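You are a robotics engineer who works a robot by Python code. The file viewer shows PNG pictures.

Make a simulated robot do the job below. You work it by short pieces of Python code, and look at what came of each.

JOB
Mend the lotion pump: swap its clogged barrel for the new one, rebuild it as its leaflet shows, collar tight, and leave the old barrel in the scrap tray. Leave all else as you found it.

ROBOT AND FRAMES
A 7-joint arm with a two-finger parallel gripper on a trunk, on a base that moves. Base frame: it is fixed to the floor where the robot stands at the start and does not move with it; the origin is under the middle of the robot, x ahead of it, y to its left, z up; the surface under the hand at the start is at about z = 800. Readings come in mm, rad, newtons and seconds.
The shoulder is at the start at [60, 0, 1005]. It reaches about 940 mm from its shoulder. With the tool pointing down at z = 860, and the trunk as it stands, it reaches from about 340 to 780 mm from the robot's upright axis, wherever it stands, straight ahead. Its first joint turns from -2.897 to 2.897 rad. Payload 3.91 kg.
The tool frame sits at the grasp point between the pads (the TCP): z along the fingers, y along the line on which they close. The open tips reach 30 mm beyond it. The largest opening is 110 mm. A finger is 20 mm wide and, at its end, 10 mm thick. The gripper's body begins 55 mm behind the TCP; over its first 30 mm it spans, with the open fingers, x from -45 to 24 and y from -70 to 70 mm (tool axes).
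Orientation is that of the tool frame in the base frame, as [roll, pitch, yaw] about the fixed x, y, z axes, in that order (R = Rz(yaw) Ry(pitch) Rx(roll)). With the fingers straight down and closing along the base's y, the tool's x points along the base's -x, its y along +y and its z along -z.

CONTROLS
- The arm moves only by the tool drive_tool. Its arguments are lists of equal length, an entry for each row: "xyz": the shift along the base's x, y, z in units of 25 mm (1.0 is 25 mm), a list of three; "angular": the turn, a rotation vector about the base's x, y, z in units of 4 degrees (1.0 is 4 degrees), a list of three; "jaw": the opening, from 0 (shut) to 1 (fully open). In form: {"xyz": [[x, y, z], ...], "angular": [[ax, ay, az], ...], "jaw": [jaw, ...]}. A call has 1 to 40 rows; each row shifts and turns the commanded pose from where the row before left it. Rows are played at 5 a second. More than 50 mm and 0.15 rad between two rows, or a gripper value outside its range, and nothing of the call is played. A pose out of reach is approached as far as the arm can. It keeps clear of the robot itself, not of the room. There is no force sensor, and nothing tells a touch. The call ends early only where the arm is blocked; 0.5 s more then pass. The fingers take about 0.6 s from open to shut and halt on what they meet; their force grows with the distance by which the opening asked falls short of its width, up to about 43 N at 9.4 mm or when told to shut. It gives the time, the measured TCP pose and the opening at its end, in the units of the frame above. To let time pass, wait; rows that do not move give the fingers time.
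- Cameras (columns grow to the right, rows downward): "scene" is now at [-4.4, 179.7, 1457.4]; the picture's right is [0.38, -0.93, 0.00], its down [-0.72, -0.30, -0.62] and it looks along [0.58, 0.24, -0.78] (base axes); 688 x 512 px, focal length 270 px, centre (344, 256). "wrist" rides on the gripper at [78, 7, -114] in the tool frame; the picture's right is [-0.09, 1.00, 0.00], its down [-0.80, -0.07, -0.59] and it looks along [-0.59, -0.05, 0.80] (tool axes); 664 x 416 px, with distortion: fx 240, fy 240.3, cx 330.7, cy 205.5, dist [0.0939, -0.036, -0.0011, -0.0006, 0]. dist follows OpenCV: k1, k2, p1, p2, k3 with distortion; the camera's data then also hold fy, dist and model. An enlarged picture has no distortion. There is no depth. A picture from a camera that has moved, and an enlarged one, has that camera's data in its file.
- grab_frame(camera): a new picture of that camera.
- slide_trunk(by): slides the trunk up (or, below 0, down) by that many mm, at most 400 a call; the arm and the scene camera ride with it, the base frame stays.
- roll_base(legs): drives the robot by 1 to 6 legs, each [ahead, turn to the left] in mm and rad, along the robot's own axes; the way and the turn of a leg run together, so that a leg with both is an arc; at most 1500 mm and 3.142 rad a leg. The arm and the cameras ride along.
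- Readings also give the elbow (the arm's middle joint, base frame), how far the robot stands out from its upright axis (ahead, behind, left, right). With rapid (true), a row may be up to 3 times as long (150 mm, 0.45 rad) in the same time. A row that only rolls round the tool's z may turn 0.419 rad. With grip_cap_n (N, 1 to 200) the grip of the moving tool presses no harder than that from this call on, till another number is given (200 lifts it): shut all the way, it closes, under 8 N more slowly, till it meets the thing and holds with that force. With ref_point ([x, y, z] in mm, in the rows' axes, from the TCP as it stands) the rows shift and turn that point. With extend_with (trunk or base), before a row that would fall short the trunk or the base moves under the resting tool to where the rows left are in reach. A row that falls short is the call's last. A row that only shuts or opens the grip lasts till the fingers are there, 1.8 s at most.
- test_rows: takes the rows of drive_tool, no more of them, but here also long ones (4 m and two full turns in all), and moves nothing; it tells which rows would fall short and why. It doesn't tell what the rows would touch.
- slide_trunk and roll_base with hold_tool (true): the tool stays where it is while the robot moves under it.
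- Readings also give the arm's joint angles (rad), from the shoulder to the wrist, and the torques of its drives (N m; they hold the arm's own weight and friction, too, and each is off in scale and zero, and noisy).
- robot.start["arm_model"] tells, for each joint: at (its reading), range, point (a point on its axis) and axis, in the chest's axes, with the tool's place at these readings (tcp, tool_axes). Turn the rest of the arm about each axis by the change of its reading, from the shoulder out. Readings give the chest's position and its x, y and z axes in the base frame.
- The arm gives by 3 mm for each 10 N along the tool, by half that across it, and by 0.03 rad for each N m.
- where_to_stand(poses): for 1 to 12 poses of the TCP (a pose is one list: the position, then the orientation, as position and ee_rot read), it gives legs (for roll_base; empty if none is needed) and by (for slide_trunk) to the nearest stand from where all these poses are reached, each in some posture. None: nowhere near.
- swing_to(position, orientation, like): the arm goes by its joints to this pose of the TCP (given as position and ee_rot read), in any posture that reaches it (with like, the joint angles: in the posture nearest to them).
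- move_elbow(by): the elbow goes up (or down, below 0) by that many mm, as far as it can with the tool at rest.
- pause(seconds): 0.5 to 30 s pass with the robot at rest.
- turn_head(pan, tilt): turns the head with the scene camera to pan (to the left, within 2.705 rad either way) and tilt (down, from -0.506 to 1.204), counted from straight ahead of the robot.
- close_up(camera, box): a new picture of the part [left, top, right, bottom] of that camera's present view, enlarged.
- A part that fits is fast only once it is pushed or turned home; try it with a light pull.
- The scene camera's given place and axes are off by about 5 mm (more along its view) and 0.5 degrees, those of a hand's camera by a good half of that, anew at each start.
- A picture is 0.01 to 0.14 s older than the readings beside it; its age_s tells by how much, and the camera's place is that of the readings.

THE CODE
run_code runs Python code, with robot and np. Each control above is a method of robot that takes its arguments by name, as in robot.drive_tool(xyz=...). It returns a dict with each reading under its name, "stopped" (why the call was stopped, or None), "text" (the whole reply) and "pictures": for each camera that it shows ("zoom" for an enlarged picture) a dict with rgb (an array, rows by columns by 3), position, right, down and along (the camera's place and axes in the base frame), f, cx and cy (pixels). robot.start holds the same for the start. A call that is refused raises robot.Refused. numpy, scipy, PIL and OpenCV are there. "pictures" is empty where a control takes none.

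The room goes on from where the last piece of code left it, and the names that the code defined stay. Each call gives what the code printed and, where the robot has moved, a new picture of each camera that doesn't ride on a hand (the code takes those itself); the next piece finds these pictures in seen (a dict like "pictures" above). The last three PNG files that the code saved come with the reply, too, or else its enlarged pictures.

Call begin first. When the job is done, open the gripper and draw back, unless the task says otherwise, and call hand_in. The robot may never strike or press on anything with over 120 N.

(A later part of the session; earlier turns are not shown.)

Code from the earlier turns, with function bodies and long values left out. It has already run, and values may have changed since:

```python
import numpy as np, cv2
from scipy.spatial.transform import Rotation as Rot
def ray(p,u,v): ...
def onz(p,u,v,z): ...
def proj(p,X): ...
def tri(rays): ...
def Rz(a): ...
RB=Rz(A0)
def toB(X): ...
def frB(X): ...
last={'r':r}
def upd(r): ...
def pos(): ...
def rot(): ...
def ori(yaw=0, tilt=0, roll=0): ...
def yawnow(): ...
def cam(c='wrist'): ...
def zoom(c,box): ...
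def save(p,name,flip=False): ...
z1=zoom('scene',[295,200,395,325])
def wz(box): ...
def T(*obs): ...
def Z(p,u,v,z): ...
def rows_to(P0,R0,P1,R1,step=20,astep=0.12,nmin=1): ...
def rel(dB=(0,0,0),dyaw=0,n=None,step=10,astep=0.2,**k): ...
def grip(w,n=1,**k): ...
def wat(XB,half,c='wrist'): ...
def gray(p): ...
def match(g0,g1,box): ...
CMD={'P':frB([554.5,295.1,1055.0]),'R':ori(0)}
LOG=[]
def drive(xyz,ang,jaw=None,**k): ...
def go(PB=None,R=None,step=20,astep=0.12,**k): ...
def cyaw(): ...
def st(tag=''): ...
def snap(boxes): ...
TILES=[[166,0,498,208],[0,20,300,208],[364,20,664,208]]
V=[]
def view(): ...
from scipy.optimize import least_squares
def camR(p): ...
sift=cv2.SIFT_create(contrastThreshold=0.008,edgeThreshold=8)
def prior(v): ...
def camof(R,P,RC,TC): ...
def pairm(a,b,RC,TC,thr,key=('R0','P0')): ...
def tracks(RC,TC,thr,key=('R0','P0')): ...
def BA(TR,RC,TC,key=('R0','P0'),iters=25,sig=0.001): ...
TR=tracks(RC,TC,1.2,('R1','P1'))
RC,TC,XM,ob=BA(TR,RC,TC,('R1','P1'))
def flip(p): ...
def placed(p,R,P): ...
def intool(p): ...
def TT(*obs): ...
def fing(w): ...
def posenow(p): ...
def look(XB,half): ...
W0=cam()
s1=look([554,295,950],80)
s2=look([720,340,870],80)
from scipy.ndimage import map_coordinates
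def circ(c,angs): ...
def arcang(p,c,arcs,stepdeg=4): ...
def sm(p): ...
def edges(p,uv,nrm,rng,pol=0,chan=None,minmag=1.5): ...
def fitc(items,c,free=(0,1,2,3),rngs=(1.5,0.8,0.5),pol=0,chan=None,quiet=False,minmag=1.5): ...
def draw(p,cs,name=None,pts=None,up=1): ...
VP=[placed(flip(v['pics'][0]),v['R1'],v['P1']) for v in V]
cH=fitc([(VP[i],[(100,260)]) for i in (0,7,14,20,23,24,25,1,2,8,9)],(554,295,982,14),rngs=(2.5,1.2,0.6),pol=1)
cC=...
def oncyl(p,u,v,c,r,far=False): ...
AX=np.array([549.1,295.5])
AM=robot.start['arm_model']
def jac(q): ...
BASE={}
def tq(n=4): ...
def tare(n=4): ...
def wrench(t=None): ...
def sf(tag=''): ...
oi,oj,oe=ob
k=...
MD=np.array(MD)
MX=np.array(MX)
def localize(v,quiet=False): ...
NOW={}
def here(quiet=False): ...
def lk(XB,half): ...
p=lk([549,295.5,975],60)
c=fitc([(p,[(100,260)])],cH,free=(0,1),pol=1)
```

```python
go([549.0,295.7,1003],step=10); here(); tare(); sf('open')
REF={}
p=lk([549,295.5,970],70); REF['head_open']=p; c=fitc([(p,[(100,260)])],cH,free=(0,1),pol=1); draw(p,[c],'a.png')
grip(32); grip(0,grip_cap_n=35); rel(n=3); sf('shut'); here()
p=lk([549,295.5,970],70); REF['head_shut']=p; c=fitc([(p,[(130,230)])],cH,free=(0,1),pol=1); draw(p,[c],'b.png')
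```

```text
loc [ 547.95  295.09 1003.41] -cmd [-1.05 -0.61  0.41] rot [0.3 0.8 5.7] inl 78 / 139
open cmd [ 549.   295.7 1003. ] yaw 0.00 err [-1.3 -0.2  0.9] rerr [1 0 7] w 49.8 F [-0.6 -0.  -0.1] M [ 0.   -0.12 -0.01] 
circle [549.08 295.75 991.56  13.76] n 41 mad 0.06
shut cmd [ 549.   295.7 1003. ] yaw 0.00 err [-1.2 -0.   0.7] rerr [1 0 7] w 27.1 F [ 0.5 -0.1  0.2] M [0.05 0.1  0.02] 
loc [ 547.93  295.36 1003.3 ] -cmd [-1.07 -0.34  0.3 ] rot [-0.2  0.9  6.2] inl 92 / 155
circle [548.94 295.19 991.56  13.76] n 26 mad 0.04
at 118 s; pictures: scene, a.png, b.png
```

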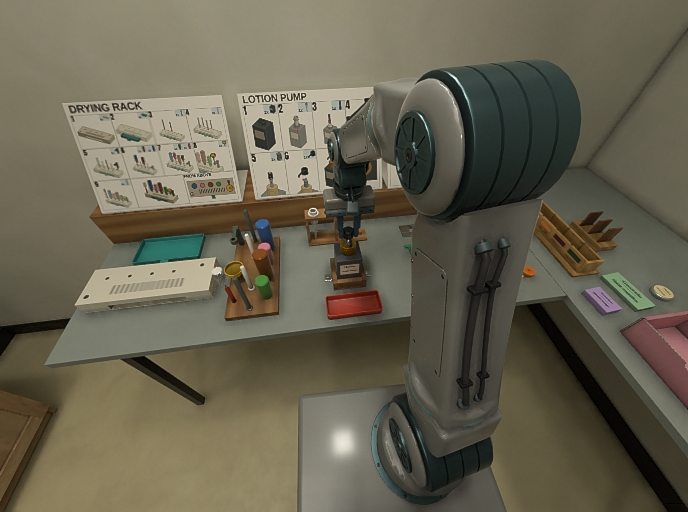

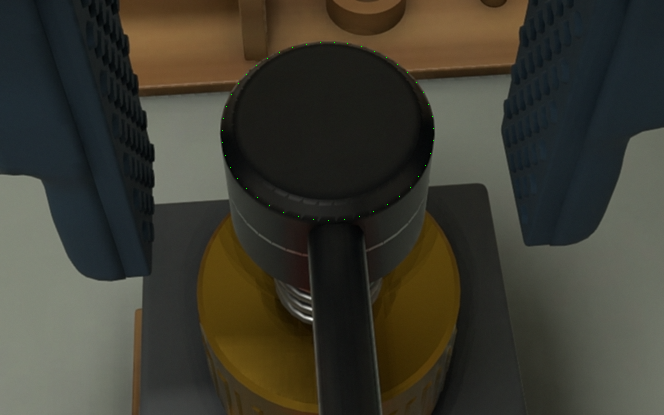

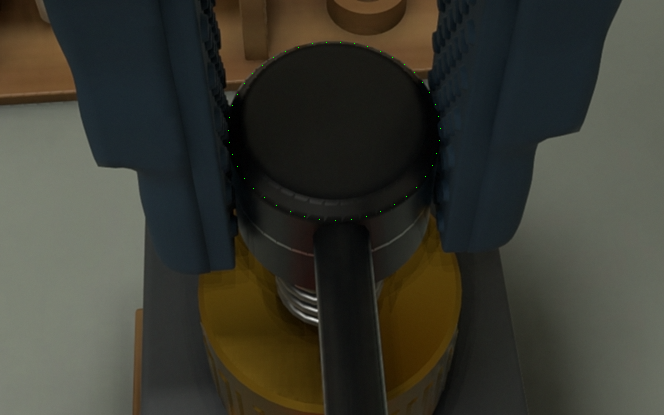

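```python
for i in range(8):
    rel((0,0,1)); rel(); sf()
    if abs(wrench()[2])>22: break
here()
p=lk([549,295.5,950],100); save(p,'a.png')
def sz(XB,half):
    q=cam('scene') if 'SC' not in NOW else NOW['SC']; NOW['SC']=q
    u,v=proj(q,frB(XB))[0]; z=zoom('scene',[u-half,v-half*512/688,u+half,v+half*512/688])
    z=dict(z)
    for k in ('position','right','down','along'): z[k]=toB(z[k])
    return z
save(sz([549,295.5,920],57),'b.png')
```

```text
cmd [ 549.   295.7 1004. ] yaw 0.00 err [-0.  -0.6  0.6] rerr [1 2 7] w 27.1 F [ 2.3 -0.2  0.2] M [-0.    0.33  0.02] 
 cmd [ 549.   295.7 1005. ] yaw 0.00 err [-0.1  0.7  0.5] rerr [1 2 7] w 27.1 F [0.7 0.1 0.2] M [-0.03  0.03 -0.02] 
 cmd [ 549.   295.7 1006. ] yaw 0.00 err [-0.7 -0.   1.3] rerr [1 2 7] w 27.1 F [ 0.5 -0.1  0.2] M [0.07 0.06 0.02] 
 cmd [ 549.   295.7 1007. ] yaw 0.00 err [-0.7 -0.5  0.4] rerr [2 2 7] w 27.1 F [-0.6 -0.8  2.2] M [-0.12 -0.13 -0.01] 
 cmd [ 549.   295.7 1008. ] yaw 0.00 err [-0.4 -0.4 -0.4] rerr [1 2 7] w 27.1 F [ 0.6 -0.5  4.7] M [0.04 0.13 0.02] 
 cmd [ 549.   295.7 1009. ] yaw 0.00 err [-0.4 -0.4 -1.4] rerr [1 2 7] w 27.1 F [ 0.  -0.4  5. ] M [0.06 0.02 0.01] 
 cmd [ 549.   295.7 1010. ] yaw 0.00 err [ 0.7 -0.6 -2.7] rerr [1 2 7] w 27.1 F [0.5 0.4 5.2] M [-0.03  0.01  0.  ] 
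 cmd [ 549.   295.7 1011. ] yaw 0.00 err [ 1.7 -1.5 -1.1] rerr [1 2 7] w 27.1 F [0.1 0.2 5.1] M [ 0.01 -0.08  0.01] 
loc [ 549.38  295.31 1009.71] -cmd [ 0.38 -0.39 -1.29] rot [0.2 1.9 6.4] inl 111 / 179
at 124 s; pictures: scene, a.png, b.png
```

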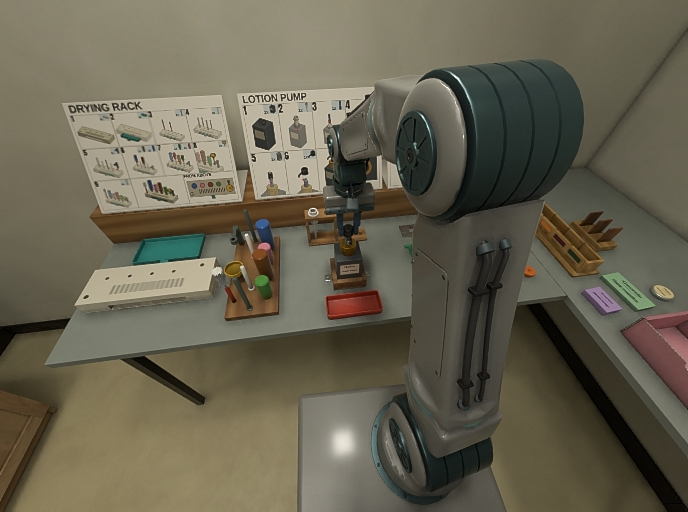

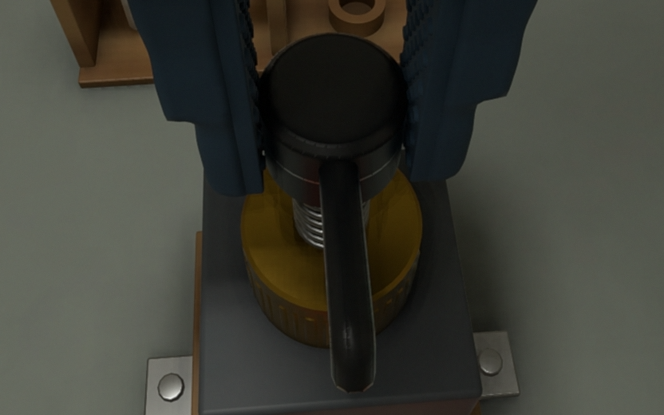

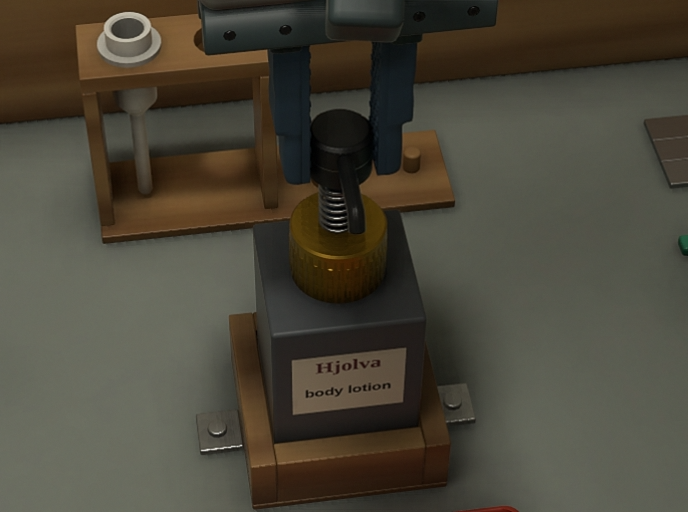

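```python
zz=zoom('scene',[295,200,395,325])
print('label',match(gray(z1),gray(zz),[315,255,410,312]),'holder',match(gray(z1),gray(zz),[258,300,300,370]),'mm/px',600/zz['f'])
p=lk([549,295.5,970],70); c=fitc([(p,[(130,230)])],(549,295.3,998,13.76),free=(0,1),pol=1)
print('head in tool',NOW['R'].T@(c[:3]-NOW['P']))
c2=fitc([(p,[(20,100),(260,330)])],cC,free=(0,1,2),chan=(-1,0,1)); draw(p,[c,c2],'a.png')
```

```text
label (array([ 0.09, -0.15], dtype=float32), 0.9703123569488525) holder (array([-0.19, -0.15], dtype=float32), 0.8669642210006714) mm/px 0.5430847212165097
circle [550.15 294.97 998.    13.76] n 26 mad 0.08
head in tool [-0.79 -0.34 11.71]
circle [549.24 295.68 944.05  21.53] n 37 mad 0.02
at 124 s; pictures: a.png
```

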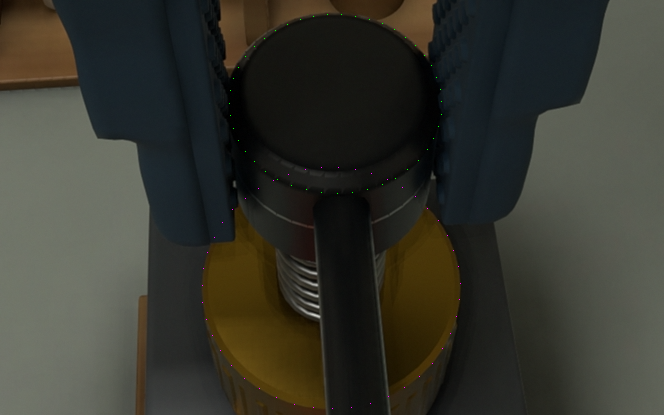

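```python
for i in range(10):
    rel((0,0,1.5)); rel(); sf()
    if abs(wrench()[2])>15: break
here()
p=lk([549,295.5,975],70); save(p,'a.png')
save(sz([549,295.5,965],40),'b.png')
```

```text
cmd [ 549.   295.7 1012.5] yaw 0.00 err [-0.2 -0.9 -0.5] rerr [1 0 7] w 27.1 F [1.2 0.2 1.5] M [-0.    0.24  0.02] 
 cmd [ 549.   295.7 1014. ] yaw 0.00 err [-0.4 -0.7  0.4] rerr [1 0 7] w 27.1 F [-0.3 -1.1 -0.2] M [ 0.32 -0.09  0.06] 
 cmd [ 549.   295.7 1015.5] yaw 0.00 err [-1.4 -1.5  0.5] rerr [1 0 7] w 27.1 F [ 1.1  0.  -0.1] M [0.04 0.19 0.03] 
 cmd [ 549.   295.7 1017. ] yaw 0.00 err [ 0.8 -0.8  1.1] rerr [1 0 7] w 27.1 F [ 1.2 -0.1  0.1] M [0.01 0.25 0.01] 
 cmd [ 549.   295.7 1018.5] yaw 0.00 err [-0.1 -1.7  0.8] rerr [1 0 7] w 27.1 F [1.2 0.1 0.4] M [-0.01  0.26  0.05] 
 cmd [ 549.   295.7 1020. ] yaw 0.00 err [ 0.1 -1.5  0.2] rerr [1 0 7] w 27.1 F [ 1.4 -0.1 -0.2] M [0.07 0.3  0.03] 
 cmd [ 549.   295.7 1021.5] yaw 0.00 err [-0.5 -2.1 -0.1] rerr [1 0 7] w 27.1 F [1.2 0.  0.3] M [0.01 0.25 0.01] 
 cmd [ 549.   295.7 1023. ] yaw 0.00 err [-0.4 -0.4  0.2] rerr [1 0 7] w 27.1 F [2.1 0.2 0.5] M [-0.05  0.45  0.03] 
 cmd [ 549.   295.7 1024.5] yaw 0.00 err [ 0.1 -0.   0.3] rerr [1 0 7] w 27.1 F [2.5 0.2 0.3] M [-0.03  0.45  0.03] 
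 cmd [ 549.   295.7 1026. ] yaw 0.00 err [ 1.1 -1.   0. ] rerr [1 0 7] w 27.1 F [ 1.6 -0.1  0.1] M [0.06 0.32 0.03] 
loc [ 549.23  295.23 1027.09] -cmd [ 0.23 -0.47  1.09] rot [0.4 1.  6.5] inl 125 / 187
at 134 s; pictures: scene, a.png, b.png
```

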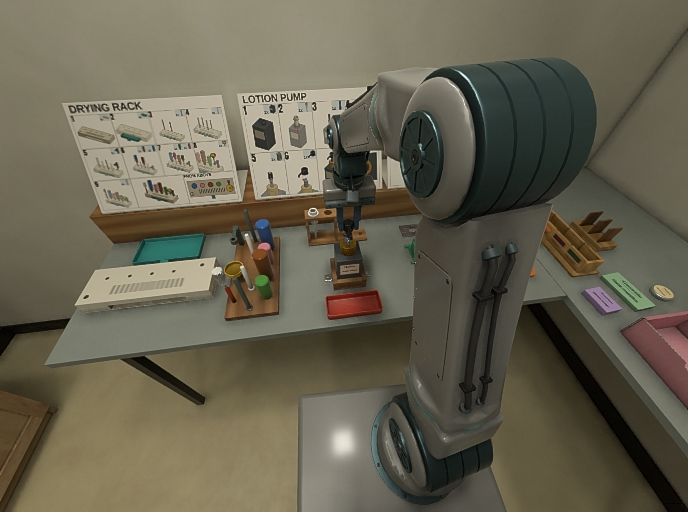

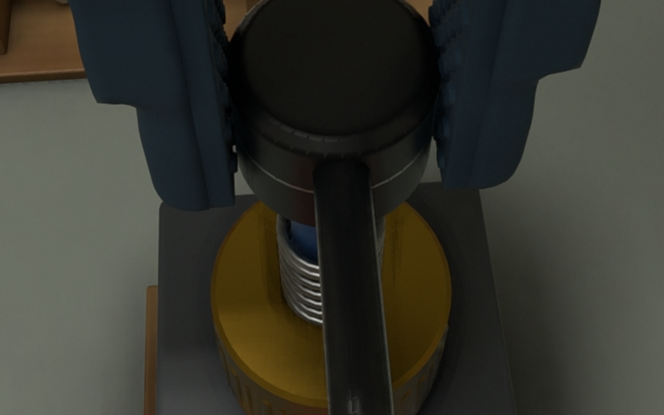

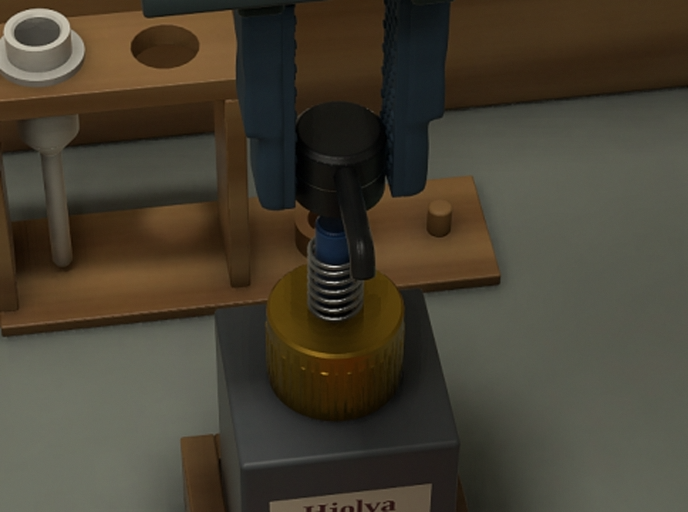

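```python
go([549,295.7,1060],step=10)
print('green rack',onz(VP[25],586,88,805),onz(VP[25],623,180,805),'cap',onz(VP[21],620,217,820),onz(VP[21],580,220,820))
print('back board', onz(VP[18],300,108,800), 'plate',onz(VP[18],583,162,800))
go([520,175,1060]); go([520,175,920]); here()
save(flip(cam()),'w.png')
```

```text
green rack [637.79  88.55 805.  ] [566.66  90.67 805.  ] cap [478.96  66.47 820.  ] [479.43  94.09 820.  ]
back board [797.94 266.47 800.  ] plate [741.58  76.36 800.  ]
loc [519.29 175.11 918.38] -cmd [-0.71  0.11 -1.62] rot [0.2 0.4 6.2] inl 15 / 30
at 139 s; pictures: scene, w.png
```

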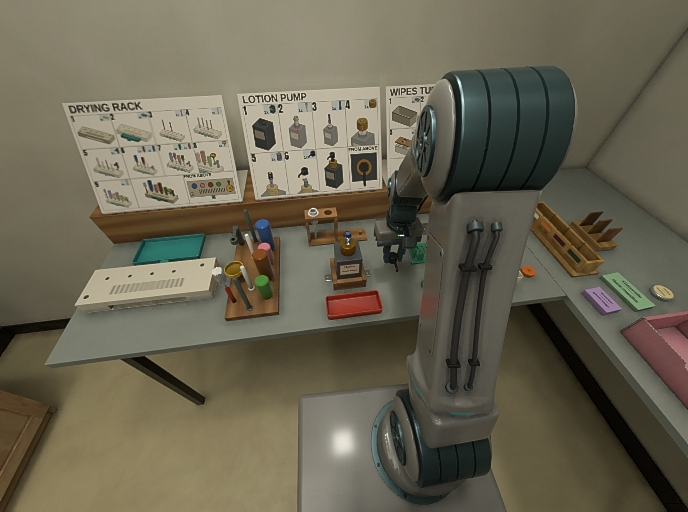

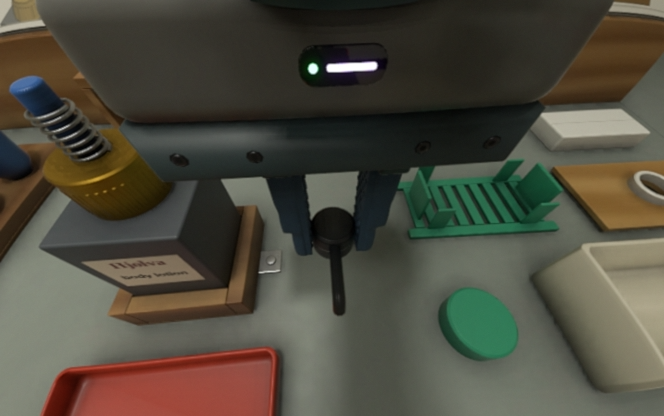

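```python
print('nozzle tip',oncyl(s1,380,176,(505,295.5),0))
def descend(zmin,dz=1.0,fmax=2.5,verbose=True):
    while toB(CMD['P'])[2]-dz>=zmin-1e-6:
        rel((0,0,-dz)); rel()
        if verbose: sf()
        if last['r']['stopped']: return 'stop'
        if wrench()[2]<-fmax:
            if wrench(tq(2))[2]<-fmax: return 'touch'
    return 'end'
go([520,166,870],step=12); go([520,166,840],step=8); tare()
print(descend(826))
save(look([515,166,815],70),'a.png')
```

```text
nozzle tip [504.88 295.05 979.45]
 cmd [520. 166. 839.] yaw 0.00 err [ 0.2 -0.8 -0.8] rerr [1 0 7] w 27.1 F [-0.4  0.2 -0.1] M [ 0.01 -0.12  0.01] 
 cmd [520. 166. 838.] yaw 0.00 err [ 0.2 -0.8  0.2] rerr [1 0 7] w 27.1 F [ 0.  -0.2 -0.3] M [ 0.04 -0.02 -0.01] 
 cmd [520. 166. 837.] yaw 0.00 err [-0.6 -0.5  0.9] rerr [1 0 7] w 27.1 F [-1.  -0.  -0.3] M [ 0.03 -0.2   0.  ] 
 cmd [520. 166. 836.] yaw 0.00 err [-0.1 -0.7 -0.7] rerr [1 0 7] w 27.1 F [-1.3 -0.   0.5] M [ 0.07 -0.26  0.02] 
 cmd [520. 166. 835.] yaw 0.00 err [ 0.3 -1.1  0.4] rerr [1 0 7] w 27.1 F [-0.7  0.   0.6] M [-0.04 -0.11 -0.02] 
 cmd [520. 166. 834.] yaw 0.00 err [ 0.3 -1.2  1.4] rerr [1 0 7] w 27.1 F [-0.5  0.1 -0.1] M [ 0.04 -0.13  0.01] 
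 cmd [520. 166. 833.] yaw 0.00 err [-0.3 -0.5  0.3] rerr [1 0 7] w 27.1 F [-0.7 -0.   0. ] M [ 0.05 -0.14  0.01] 
 cmd [520. 166. 832.] yaw 0.00 err [ 0.5 -0.8  1.2] rerr [1 0 7] w 27.1 F [-0.8  0.2  0.5] M [-0.06 -0.17  0.  ] 
 cmd [520. 166. 831.] yaw 0.00 err [ 0.5 -0.8  1.9] rerr [1 0 7] w 27.1 F [-0.4 -0.1 -2.2] M [ 0.13 -0.09  0.03] 
 cmd [520. 166. 830.] yaw 0.00 err [ 0.5 -0.8  2.8] rerr [-2  0  7] w 27.1 F [-1.1 -0.1 -5.5] M [ 0.08 -0.37  0.01] 
touch
at 151 s; pictures: scene, a.png
```

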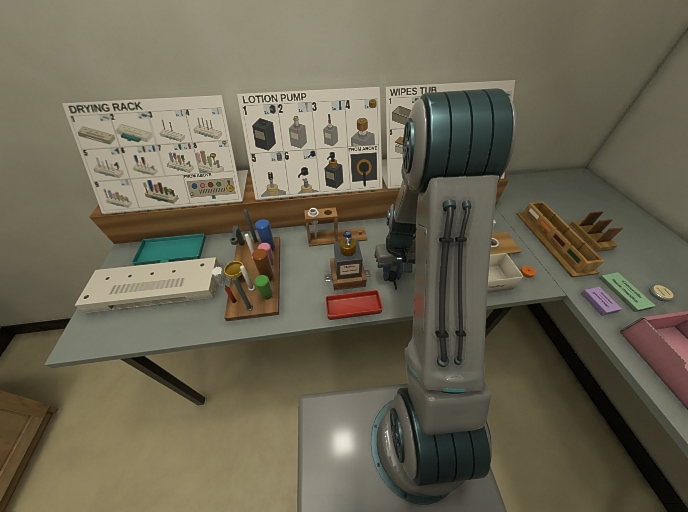

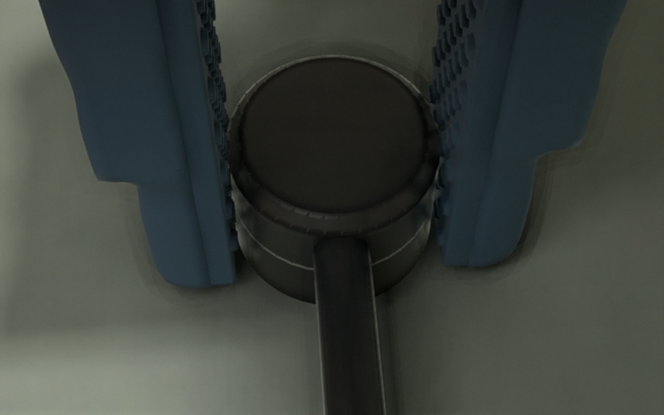

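```python
rel((0,0,1.2)); grip(33); grip(45); rel(n=2)
REF['head_table']=look([515,166,815],70); save(REF['head_table'],'a.png')
go([520,166,880],step=8); go([520,166,1050]); go([549.1,295.5,1050]); go([549.1,295.5,1035]); here()
p=lk([549,295.5,965],60); save(p,'b.png'); sp1=p
go([500,295.5,1035]); here(); sp2=lk([549,295.5,965],60); save(sp2,'c.png')
```

```text
loc [ 549.08  294.21 1035.32] -cmd [-0.02 -1.29  0.32] rot [-1.2  1.9  6.4] inl 135 / 211
loc [ 500.22  294.68 1034.85] -cmd [ 0.22 -0.82 -0.15] rot [-1.4  1.2  6.6] inl 78 / 124
at 162 s; pictures: scene, a.png, b.png, c.png
```

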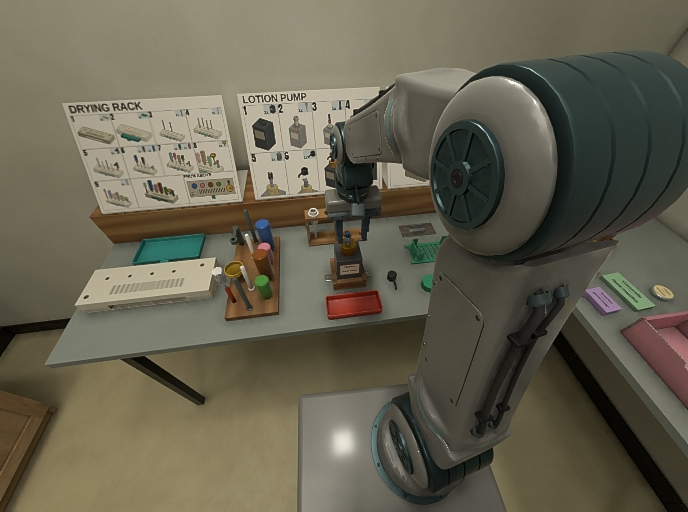

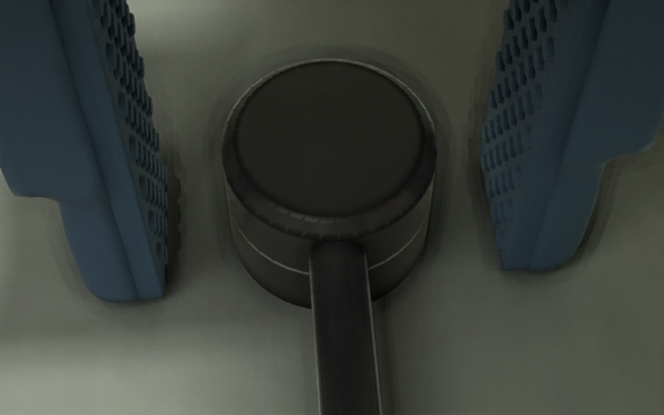

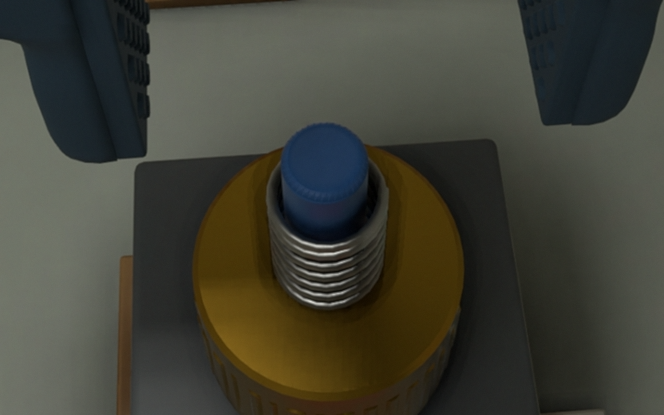

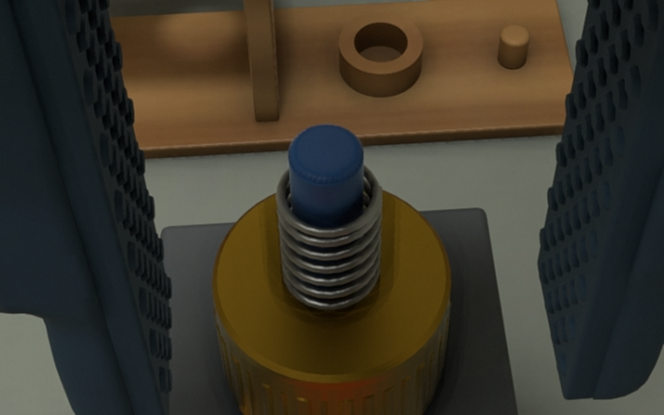

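```python
X,e=TT((sp1,324,162),(sp2,326,155)); print('stem top',X,e)
cS=fitc([(sp1,[(90,270)]),(sp2,[(90,270)])],(*X,6),rngs=(1.0,0.5,0.4),chan=(1,0,-1))
print('spring top', TT((sp1,328,200),(sp2,330,200)))
cSp=fitc([(sp1,[(70,120),(240,290)]),(sp2,[(70,120),(240,290)])],(549,295.5,970,8.6),free=(0,1,3),rngs=(1.0,0.5,0.4),chan=(1,0,-1))
cC2=fitc([(sp1,[(70,150),(210,290)]),(sp2,[(70,150),(210,290)])],cC,rngs=(1.0,0.5,0.4),chan=(-1,0,1))
print('spring top front',oncyl(sp2,330,228,AX,8),'bottom front',oncyl(sp2,331,310,AX,8.5))
draw(sp1,[cS,cSp,cC2],'a.png');draw(sp2,[cS,cSp,cC2],'b.png')
```

```text
stem top [549.96 296.07 978.74] [0.03 0.03]
circle [549.42 296.14 979.92   5.95] n 92 mad 0.04
spring top (array([549.6 , 295.61, 966.82]), array([0.06, 0.06]))
circle [548.42 295.83 970.     8.83] n 41 mad 0.07
circle [549.8  295.73 942.45  21.69] n 84 mad 0.06
spring top front [541.13 296.16 970.96] bottom front [540.65 296.42 946.23]
at 162 s; pictures: a.png, b.png
```

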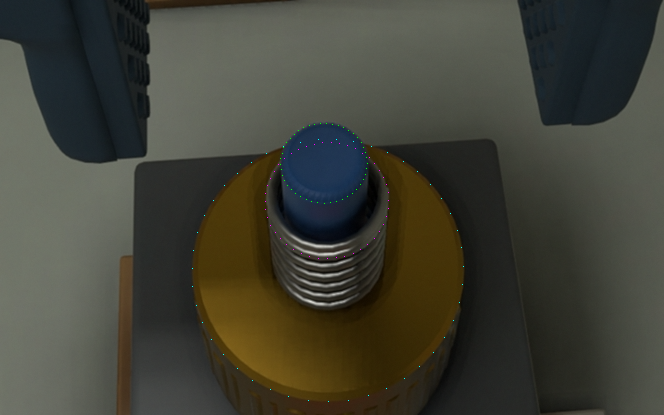

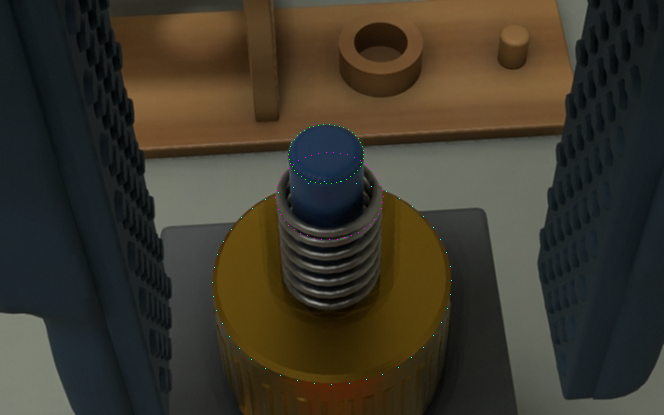

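```python
def align(PB,tol=0.3,n=3,z=False):
    for i in range(n):
        R,P=here(); d=np.array(PB,float)-P
        if not z: d[2]=0
        if np.abs(d).max()<tol: break
        rel(d)
        if i==n-1: here()
go([549.2,296.3,1030]); grip(36); go([549.2,296.3,983],step=8); align([549.2,295.8,983]); tare()
p=lk([549,295.5,958],60); save(p,'a.png'); REF['spring_open']=p
grip(22); grip(0,grip_cap_n=15); rel(n=3); sf('shut'); here()
p=lk([549,295.5,958],60); save(p,'b.png'); REF['spring_shut']=p
for i in range(4):
    rel((0,0,3)); rel(); sf()
save(sz([549,295.5,965],40),'c.png')
```

```text
loc [548.99 294.83 983.35] -cmd [-0.21 -1.47  0.35] rot [-1.5  1.9  6. ] inl 67 / 114
loc [549.18 295.93 983.27] -cmd [-0.23 -1.34  0.27] rot [-1.5  1.5  5.8] inl 62 / 104
shut cmd [549.41 297.27 983.  ] yaw 0.00 err [-1.  -1.1  1.1] rerr [-2  1  5] w 17.2 F [-0.5 -0.  -0. ] M [ 0.01 -0.11  0.01] 
loc [549.26 296.19 983.9 ] -cmd [-0.15 -1.08  0.9 ] rot [-1.9  1.5  5.9] inl 74 / 119
 cmd [549.41 297.27 986.  ] yaw 0.00 err [ 0.1 -0.6 -0.7] rerr [-2  1  5] w 17.2 F [ 0.2 -0.  -0.2] M [0.01 0.07 0.01] 
 cmd [549.41 297.27 989.  ] yaw 0.00 err [-0.1  0.1  0.8] rerr [-2  1  5] w 17.2 F [ 0.8  0.  -0.6] M [-0.02  0.16  0.  ] 
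 cmd [549.41 297.27 992.  ] yaw 0.00 err [ 0.7 -0.9  0.7] rerr [-2  1  5] w 17.2 F [ 0.6  0.1 -0. ] M [-0.01  0.1  -0.  ] 
 cmd [549.41 297.27 995.  ] yaw 0.00 err [-0.8 -0.3  1.5] rerr [-2  1  5] w 17.2 F [ 1.5  0.  -0.3] M [0.03 0.3  0.03]
at 174 s; pictures: scene, a.png, b.png, c.png
```

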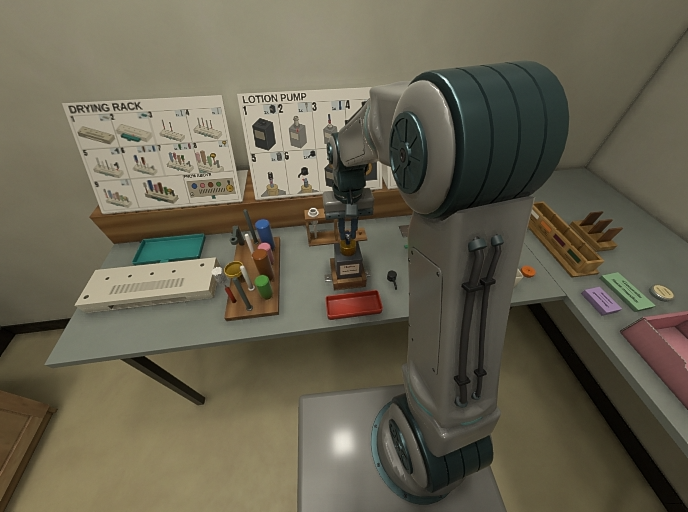

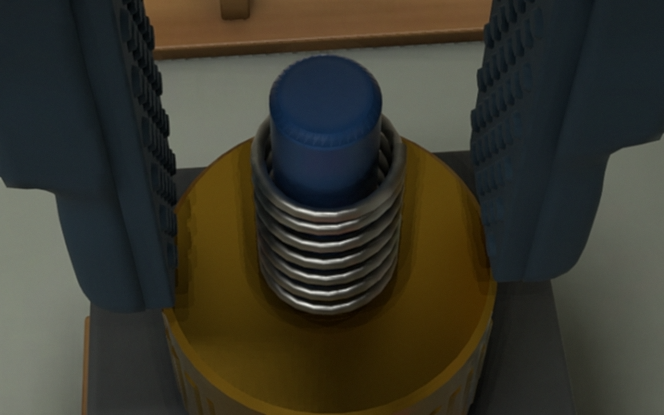

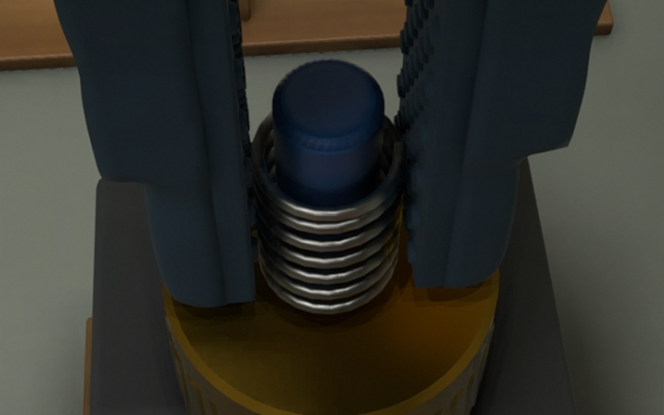

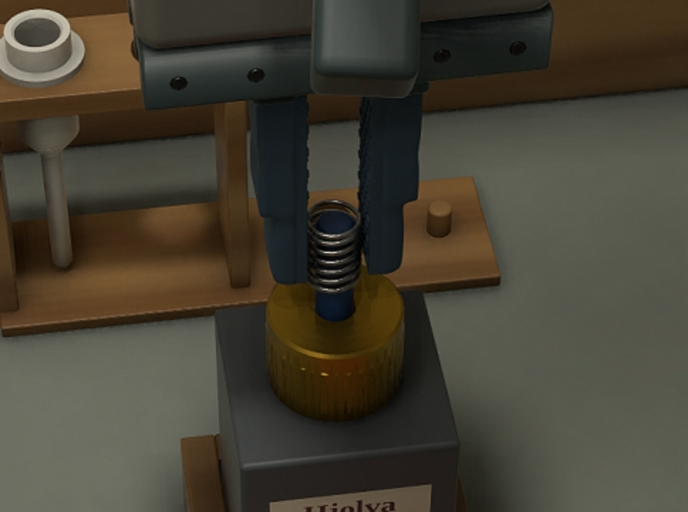

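```python
go([549.4,297.2,1040],step=6); sf()
print('rack top right',onz(VP[18],212,121,915),onz(VP[18],207,220,915))
go([690,222,1030]); go([690,222,930]); here()
pg1=lk([718.5,240,815],55); save(pg1,'a.png')
go([700,222,890]); here()
pg2=lk([718.5,240,815],65); save(pg2,'b.png')
save(flip(cam()),'w.png')
```

```text
cmd [ 549.4  297.2 1040. ] yaw 0.00 err [-1.  -2.2 -0.5] rerr [-2  1  5] w 17.2 F [4.9 0.9 0.7] M [-0.19  1.13 -0.03] 
rack top right [740.09 304.4  915.  ] [696.02 303.87 915.  ]
loc [688.92 221.36 929.76] -cmd [-1.08 -0.64 -0.24] rot [-1.9 -4.6  6. ] inl 42 / 78
loc [700.11 222.13 889.27] -cmd [ 0.11  0.13 -0.73] rot [-2.5 -5.   5.6] inl 14 / 39
at 182 s; pictures: scene, a.png, b.png, w.png
```

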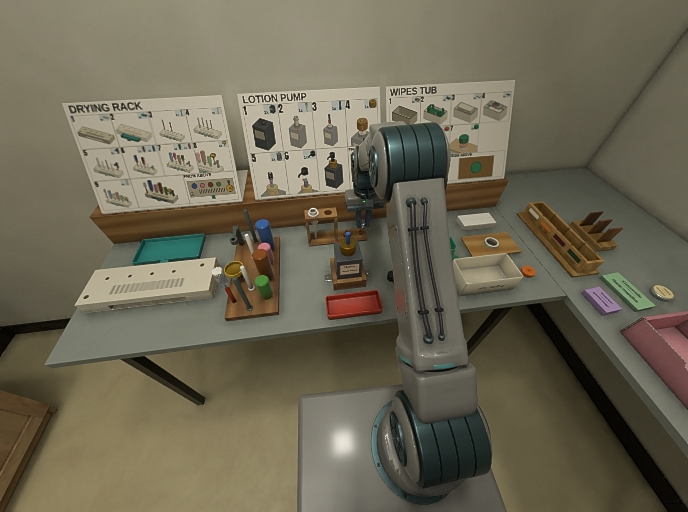

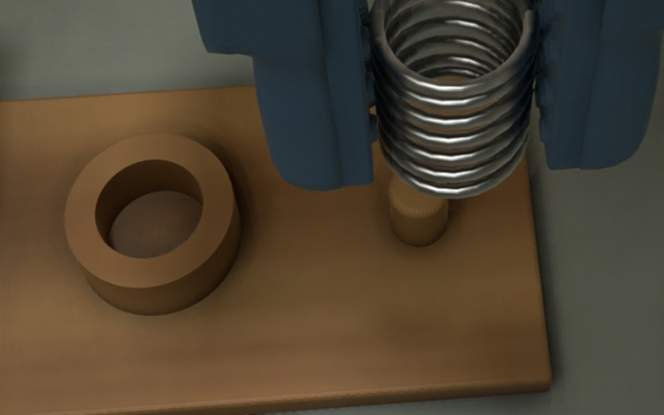

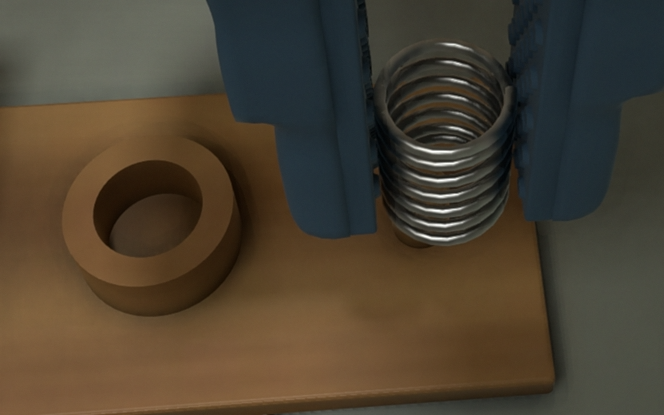

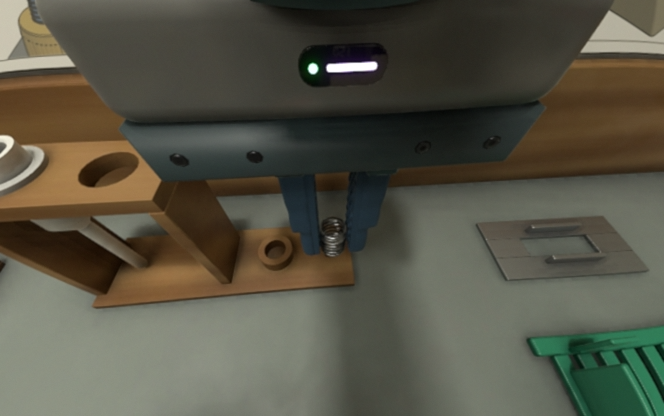

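```python
cRi=fitc([(p,[(0,356)]) for p in (pg1,pg2,VP[16],VP[17],VP[18])],(719.8,269.2,817.6,8),rngs=(1.2,0.6,0.4),pol=1)
cRo=fitc([(p,[(-70,70)]) for p in (pg1,pg2,VP[16],VP[17],VP[18])],(*cRi[:3],13),free=(3,),rngs=(1.2,0.6,0.4),pol=-1)
print('peg',TT((pg1,418,196),(VP[17],530,200),(VP[18],374,210),(VP[16],435,182)))
print('peg foot',onz(pg1,420,245,806),'ring foot',oncyl(pg1,152,314,cRi,cRo[3]))
t=intool(pg2)
top=fitc([(t,[(-60,60),(120,240)])],(0,0,14.5,8.7),free=(0,1),rngs=(1.0,0.5),pol=0)
print(oncyl(t,446,246,top,8.7))
draw(t,[top,(top[0],top[1],37.5,8.7)],'a.png'); draw(pg1,[cRi,cRo,(718.8,224.7,817.8,4.3)],'b.png')
```

```text
circle [719.01 269.63 818.36   8.88] n 450 mad 0.09
circle [719.01 269.63 818.36  13.97] n 176 mad 0.09
peg (array([718.85, 224.42, 815.91]), array([0.21, 0.14, 0.4 , 0.21]))
peg foot [714.41 224.75 806.  ] ring foot [705.06 270.29 807.28]
circle [ 0.12 -0.34 14.5   8.7 ] n 55 mad 0.19
[ 8.78  0.49 36.33]
at 182 s; pictures: a.png, b.png
```

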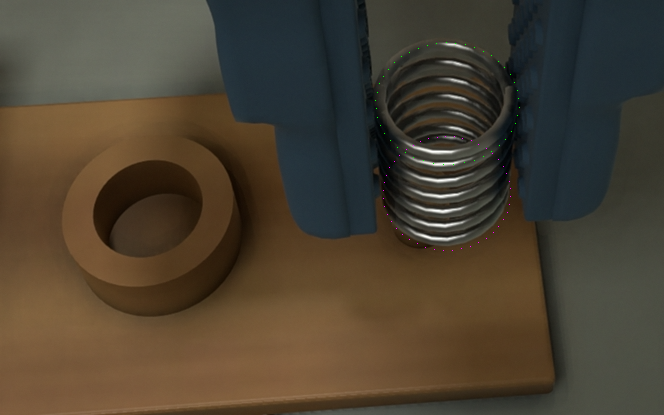

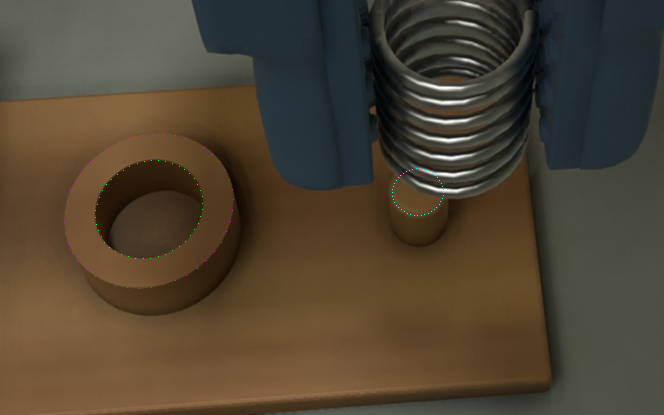

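```python
def bycirc(c,arcs,half=55,name=None,**k):
    "tool position from one known circle"
    rel(n=2); p=look(c[:3],half); f=fitc([(p,arcs)],c,free=(0,1),quiet=True,**k)
    P=p['TP']+np.r_[c[0]-f[0],c[1]-f[1],0]
    if name: draw(p,[f],name)
    print('tool at',P,'-cmd',P-toB(CMD['P'])); NOW.update(R=p['TR'],P=P); return P
go([718.9,224.6,890]); go([718.9,224.6,862],step=8)
P=bycirc(cRi,[(0,356)],70,'a.png',pol=1); rel(np.r_[np.array([718.9,224.6])-P[:2],0]); tare()
save(flip(cam()),'w.png')
print(descend(848,dz=2)); print(descend(841,dz=1,fmax=1.8))
save(look([718.9,230,815],65),'b.png')
```

```text
tool at [719.14 224.36 862.27] -cmd [ 0.24 -0.24  0.27]
 cmd [718.66 224.84 860.  ] yaw 0.00 err [-0.6 -0.2  1. ] rerr [-4 -5  6] w 17.2 F [ 0.6  0.1 -0.3] M [-0.05  0.09 -0.02] 
 cmd [718.66 224.84 858.  ] yaw 0.00 err [0.2 0.2 0.7] rerr [-3 -3  6] w 17.2 F [-0.8  0.1  0.3] M [-0.04 -0.18 -0.02] 
 cmd [718.66 224.84 856.  ] yaw 0.00 err [-0.3  1.1 -0.2] rerr [-3 -5  6] w 17.2 F [-1.2  0.1  0.2] M [-0.01 -0.25  0.01] 
 cmd [718.66 224.84 854.  ] yaw 0.00 err [ 1.  -0.2  1.8] rerr [-3 -5  6] w 17.2 F [-0.9  0.1  0.1] M [-0.03 -0.21 -0.  ] 
 cmd [718.66 224.84 852.  ] yaw 0.00 err [ 0.5 -1.2 -0.3] rerr [-3 -5  6] w 17.2 F [-2.1 -0.   0.9] M [ 0.02 -0.42 -0.  ] 
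 cmd [718.66 224.84 850.  ] yaw 0.00 err [-1.  -0.7 -1.5] rerr [-4 -3  6] w 17.2 F [-2.9  0.4  0.9] M [-0.07 -0.59 -0.01] 
 cmd [718.66 224.84 848.  ] yaw 0.00 err [ 1.9 -0.   0.4] rerr [-4 -3  6] w 17.2 F [-2.9  0.3  0.5] M [-0.08 -0.63 -0.  ] 
end
 cmd [718.66 224.84 847.  ] yaw 0.00 err [-0.4  0.4 -0.7] rerr [-4 -3  6] w 17.2 F [-0.9 -0.   0.3] M [-0.07 -0.21 -0.06] 
 cmd [718.66 224.84 846.  ] yaw 0.00 err [ 0.2  0.7 -1. ] rerr [-3 -3  6] w 17.2 F [-1.9  0.1  0.7] M [-0.04 -0.4  -0.02] 
 cmd [718.66 224.84 845.  ] yaw 0.00 err [-1.3 -0.4 -0.2] rerr [-3 -3  6] w 17.2 F [-1.5 -0.   0.4] M [-0.02 -0.35 -0.  ] 
 cmd [718.66 224.84 844.  ] yaw 0.00 err [-0.3 -0.8 -0.5] rerr [-4 -5  6] w 17.2 F [-0.8  0.2 -0.6] M [-0.04 -0.17 -0.03] 
 cmd [718.66 224.84 843.  ] yaw 0.00 err [-0.3 -0.8  0.5] rerr [-4 -5  6] w 17.2 F [ 0.3  0.1 -2.2] M [-0.02  0.03 -0.02] 
touch
at 196 s; pictures: scene, a.png, w.png, b.png
```

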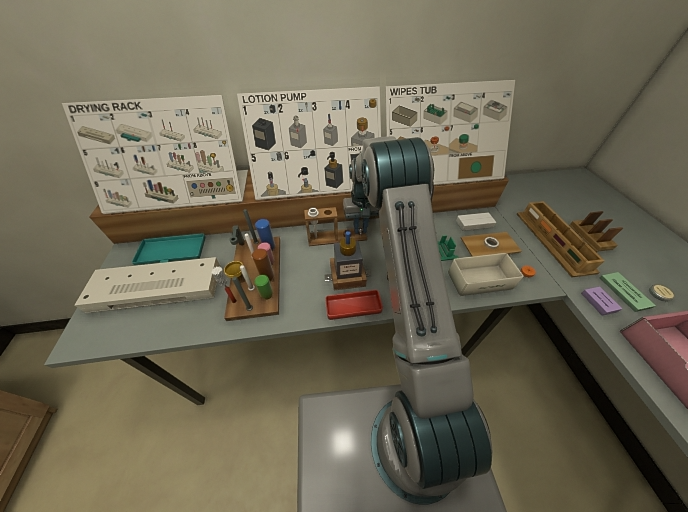

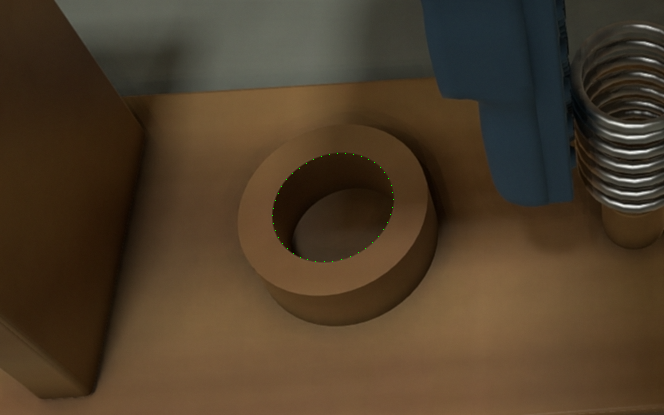

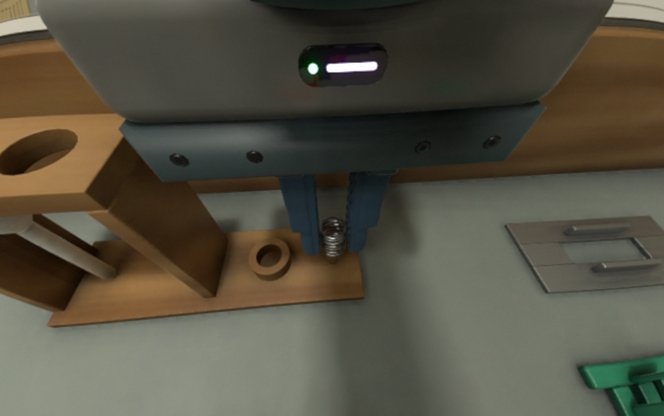

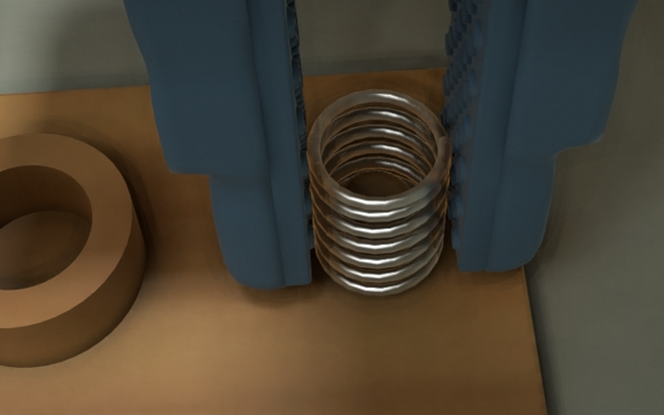

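```python
rel((0,0,0.7)); grip(21); grip(26); rel(n=2)
REF['spring_peg']=look([718.9,224.6,815],60); save(REF['spring_peg'],'a.png')
go([718.7,224.8,880],step=6); go([718.7,222,1035]); go([549.3,295.6,1035]); grip(62)
rel(dyaw=-2.4,astep=0.25)
go([549.3,295.6,985],step=10); here()
p=lk([549.3,295.6,945],70); c=fitc([(p,[(70,140),(220,290)])],cC,free=(0,1),chan=(-1,0,1)); draw(p,[c],'b.png')
print(last['r']['text'])
```

```text
loc [550.98 294.88 985.  ] -cmd [ 1.68 -0.72  0.  ] rot [-2.4  3.3  4.9] inl 27 / 52
circle [549.03 295.18 943.3   21.53] n 32 mad 0.06
clock: 209.5
position: [424.6, 457.7, 984.8]
ee_rot: [-3.141, 0.005, 1.075]
grip_width: 62.2
joint angles: [-0.468, 0.293, -0.342, 1.899, 0.115, 0.972, 2.419]
joint torques: [-0.18, -15.11, -0.87, -5.6, -0.07, 0.09, 0.03]
elbow: [136.3, 347.3, 1357.5]
joints allow a turn about the tool's z of: [1.396, -6.283]
trunk travel left (down, up): [-450.0, 160.0]
robot x, y, heading: [-31.3, 242.3, 0.281]
stands out: [588.0, 250.0, 258.0, 258.0]
chest position: [-35.2, 242.6, 1004.8]
chest axes: [[0.961, 0.2767, -0.0001], [-0.2767, 0.961, -0.0001], [0.0, 0.0001, 1.0]]
head pan, tilt: [-0.098, 0.852]
at 210 s; pictures: scene, a.png, b.png
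```

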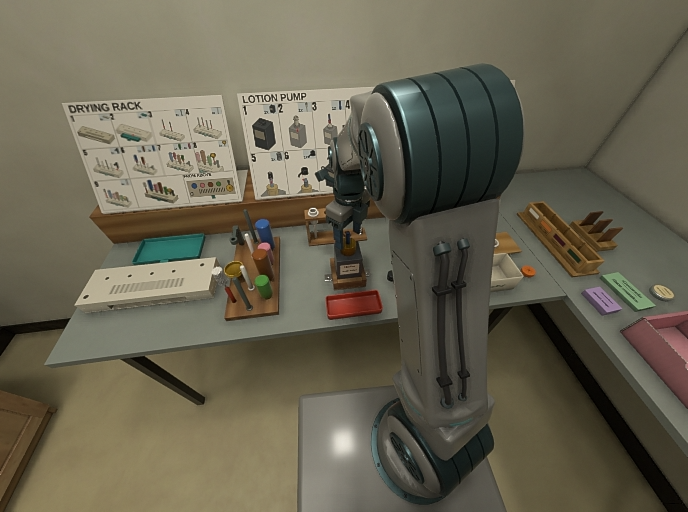

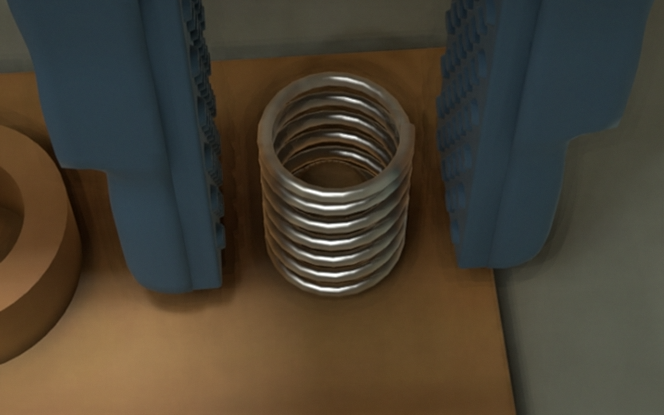

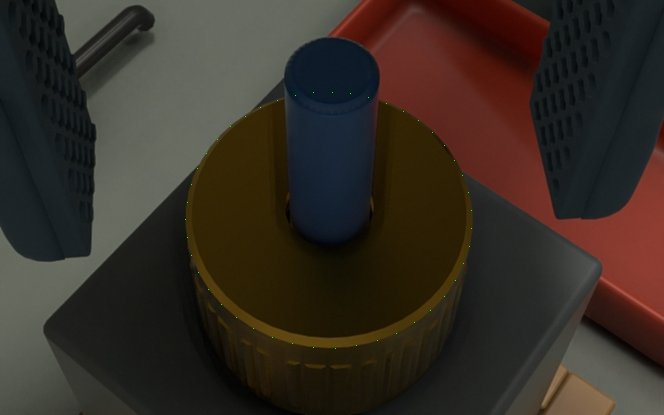

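```python
def toolpic(Xt,half):
    u,v=proj(intool(W0),Xt)[0]; hw=half; hh=half*416/664
    return intool(flip(zoom('wrist',[u-hw,v-hh,u+hw,v+hh])))
def tool2B(v): return RB.T@CMD['R']@np.array(v,float)
def collar_in_tool(zt,name=None,arcs=[(60,150),(210,300)]):
    rel(n=2); t=toolpic([0,0,zt+5],75)
    c=fitc([(t,arcs)],(0,0,zt,21.55),free=(0,1,2),rngs=(3,1.5,0.6,0.4),chan=(-1,0,1))
    if name: draw(t,[c],name)
    return c,t
rel((-1.5,0.4,0)); rel((0,0,-33),step=8)
for i in range(3):
    c,t=collar_in_tool(8.7,'a.png'); d=tool2B([c[0],c[1],0]); print(d)
    if np.abs(d).max()<0.3: break
    rel(d)
tare(); sf()
```

```text
circle [-1.25 -0.13 11.96 21.55] n 37 mad 0.04
[-1.01 -0.75 -0.  ]
circle [ 0.16  0.03 11.92 21.55] n 39 mad 0.03
[0.14 0.09 0.  ]
 cmd [546.79 295.25 952.  ] yaw -2.40 err [ 0.2 -1.9  1.9] rerr [-3  4  4] w 62.2 F [-0.4 -0.2  0.1] M [ 0.06 -0.08  0.02]
at 214 s; pictures: scene, a.png
```

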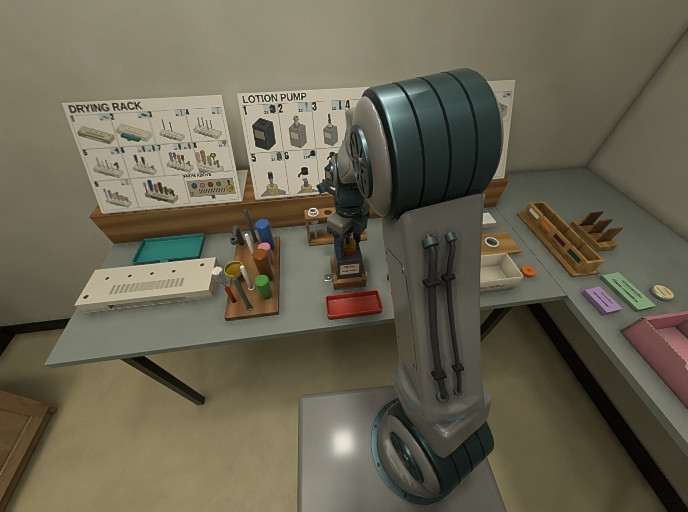

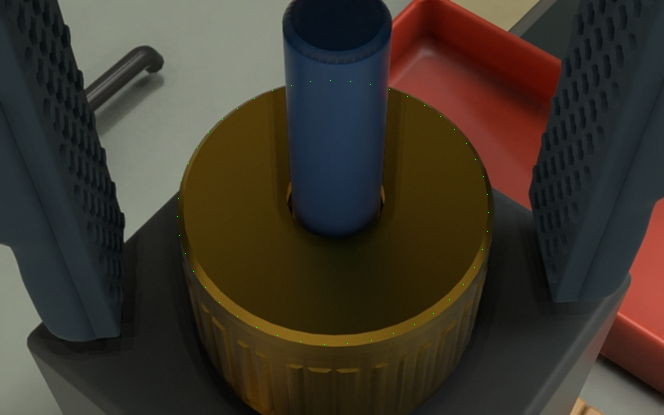

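```python
R,P=here()
print('axis in tool',R.T@(np.array([549.25,295.5,943.5])-P))
def collar_in_tool(zt,name=None,arcs=[(60,150),(210,300)]):
    rel(n=2); t=toolpic([0,0,zt+5],75)
    c=fitc([(t,arcs)],(0,0,zt,21.3),free=(0,1,3),rngs=(3,1.5,0.6,0.4),chan=(-1,0,1))
    if name: draw(t,[c],name)
    return c,t
c,t=collar_in_tool(P[2]-943.5,'a.png')
t2=toolpic([0,0,-20],60); s=fitc([(t2,[(90,270)])],(c[0],c[1],P[2]-980,5.95),free=(0,1,3),rngs=(2,1,0.5),chan=(1,0,-1)); draw(t2,[s],'b.png')
```

```text
loc [547.97 294.18 953.13] -cmd [ 1.19 -1.07  1.13] rot [-3.1  3.3  4.7] inl 17 / 35
axis in tool [ 1.87 -0.1   9.62]
circle [ 1.53  0.19  9.63 21.17] n 38 mad 0.04
circle [  2.1   -0.22 -26.87   5.82] n 45 mad 0.05
at 215 s; pictures: scene, a.png, b.png
```

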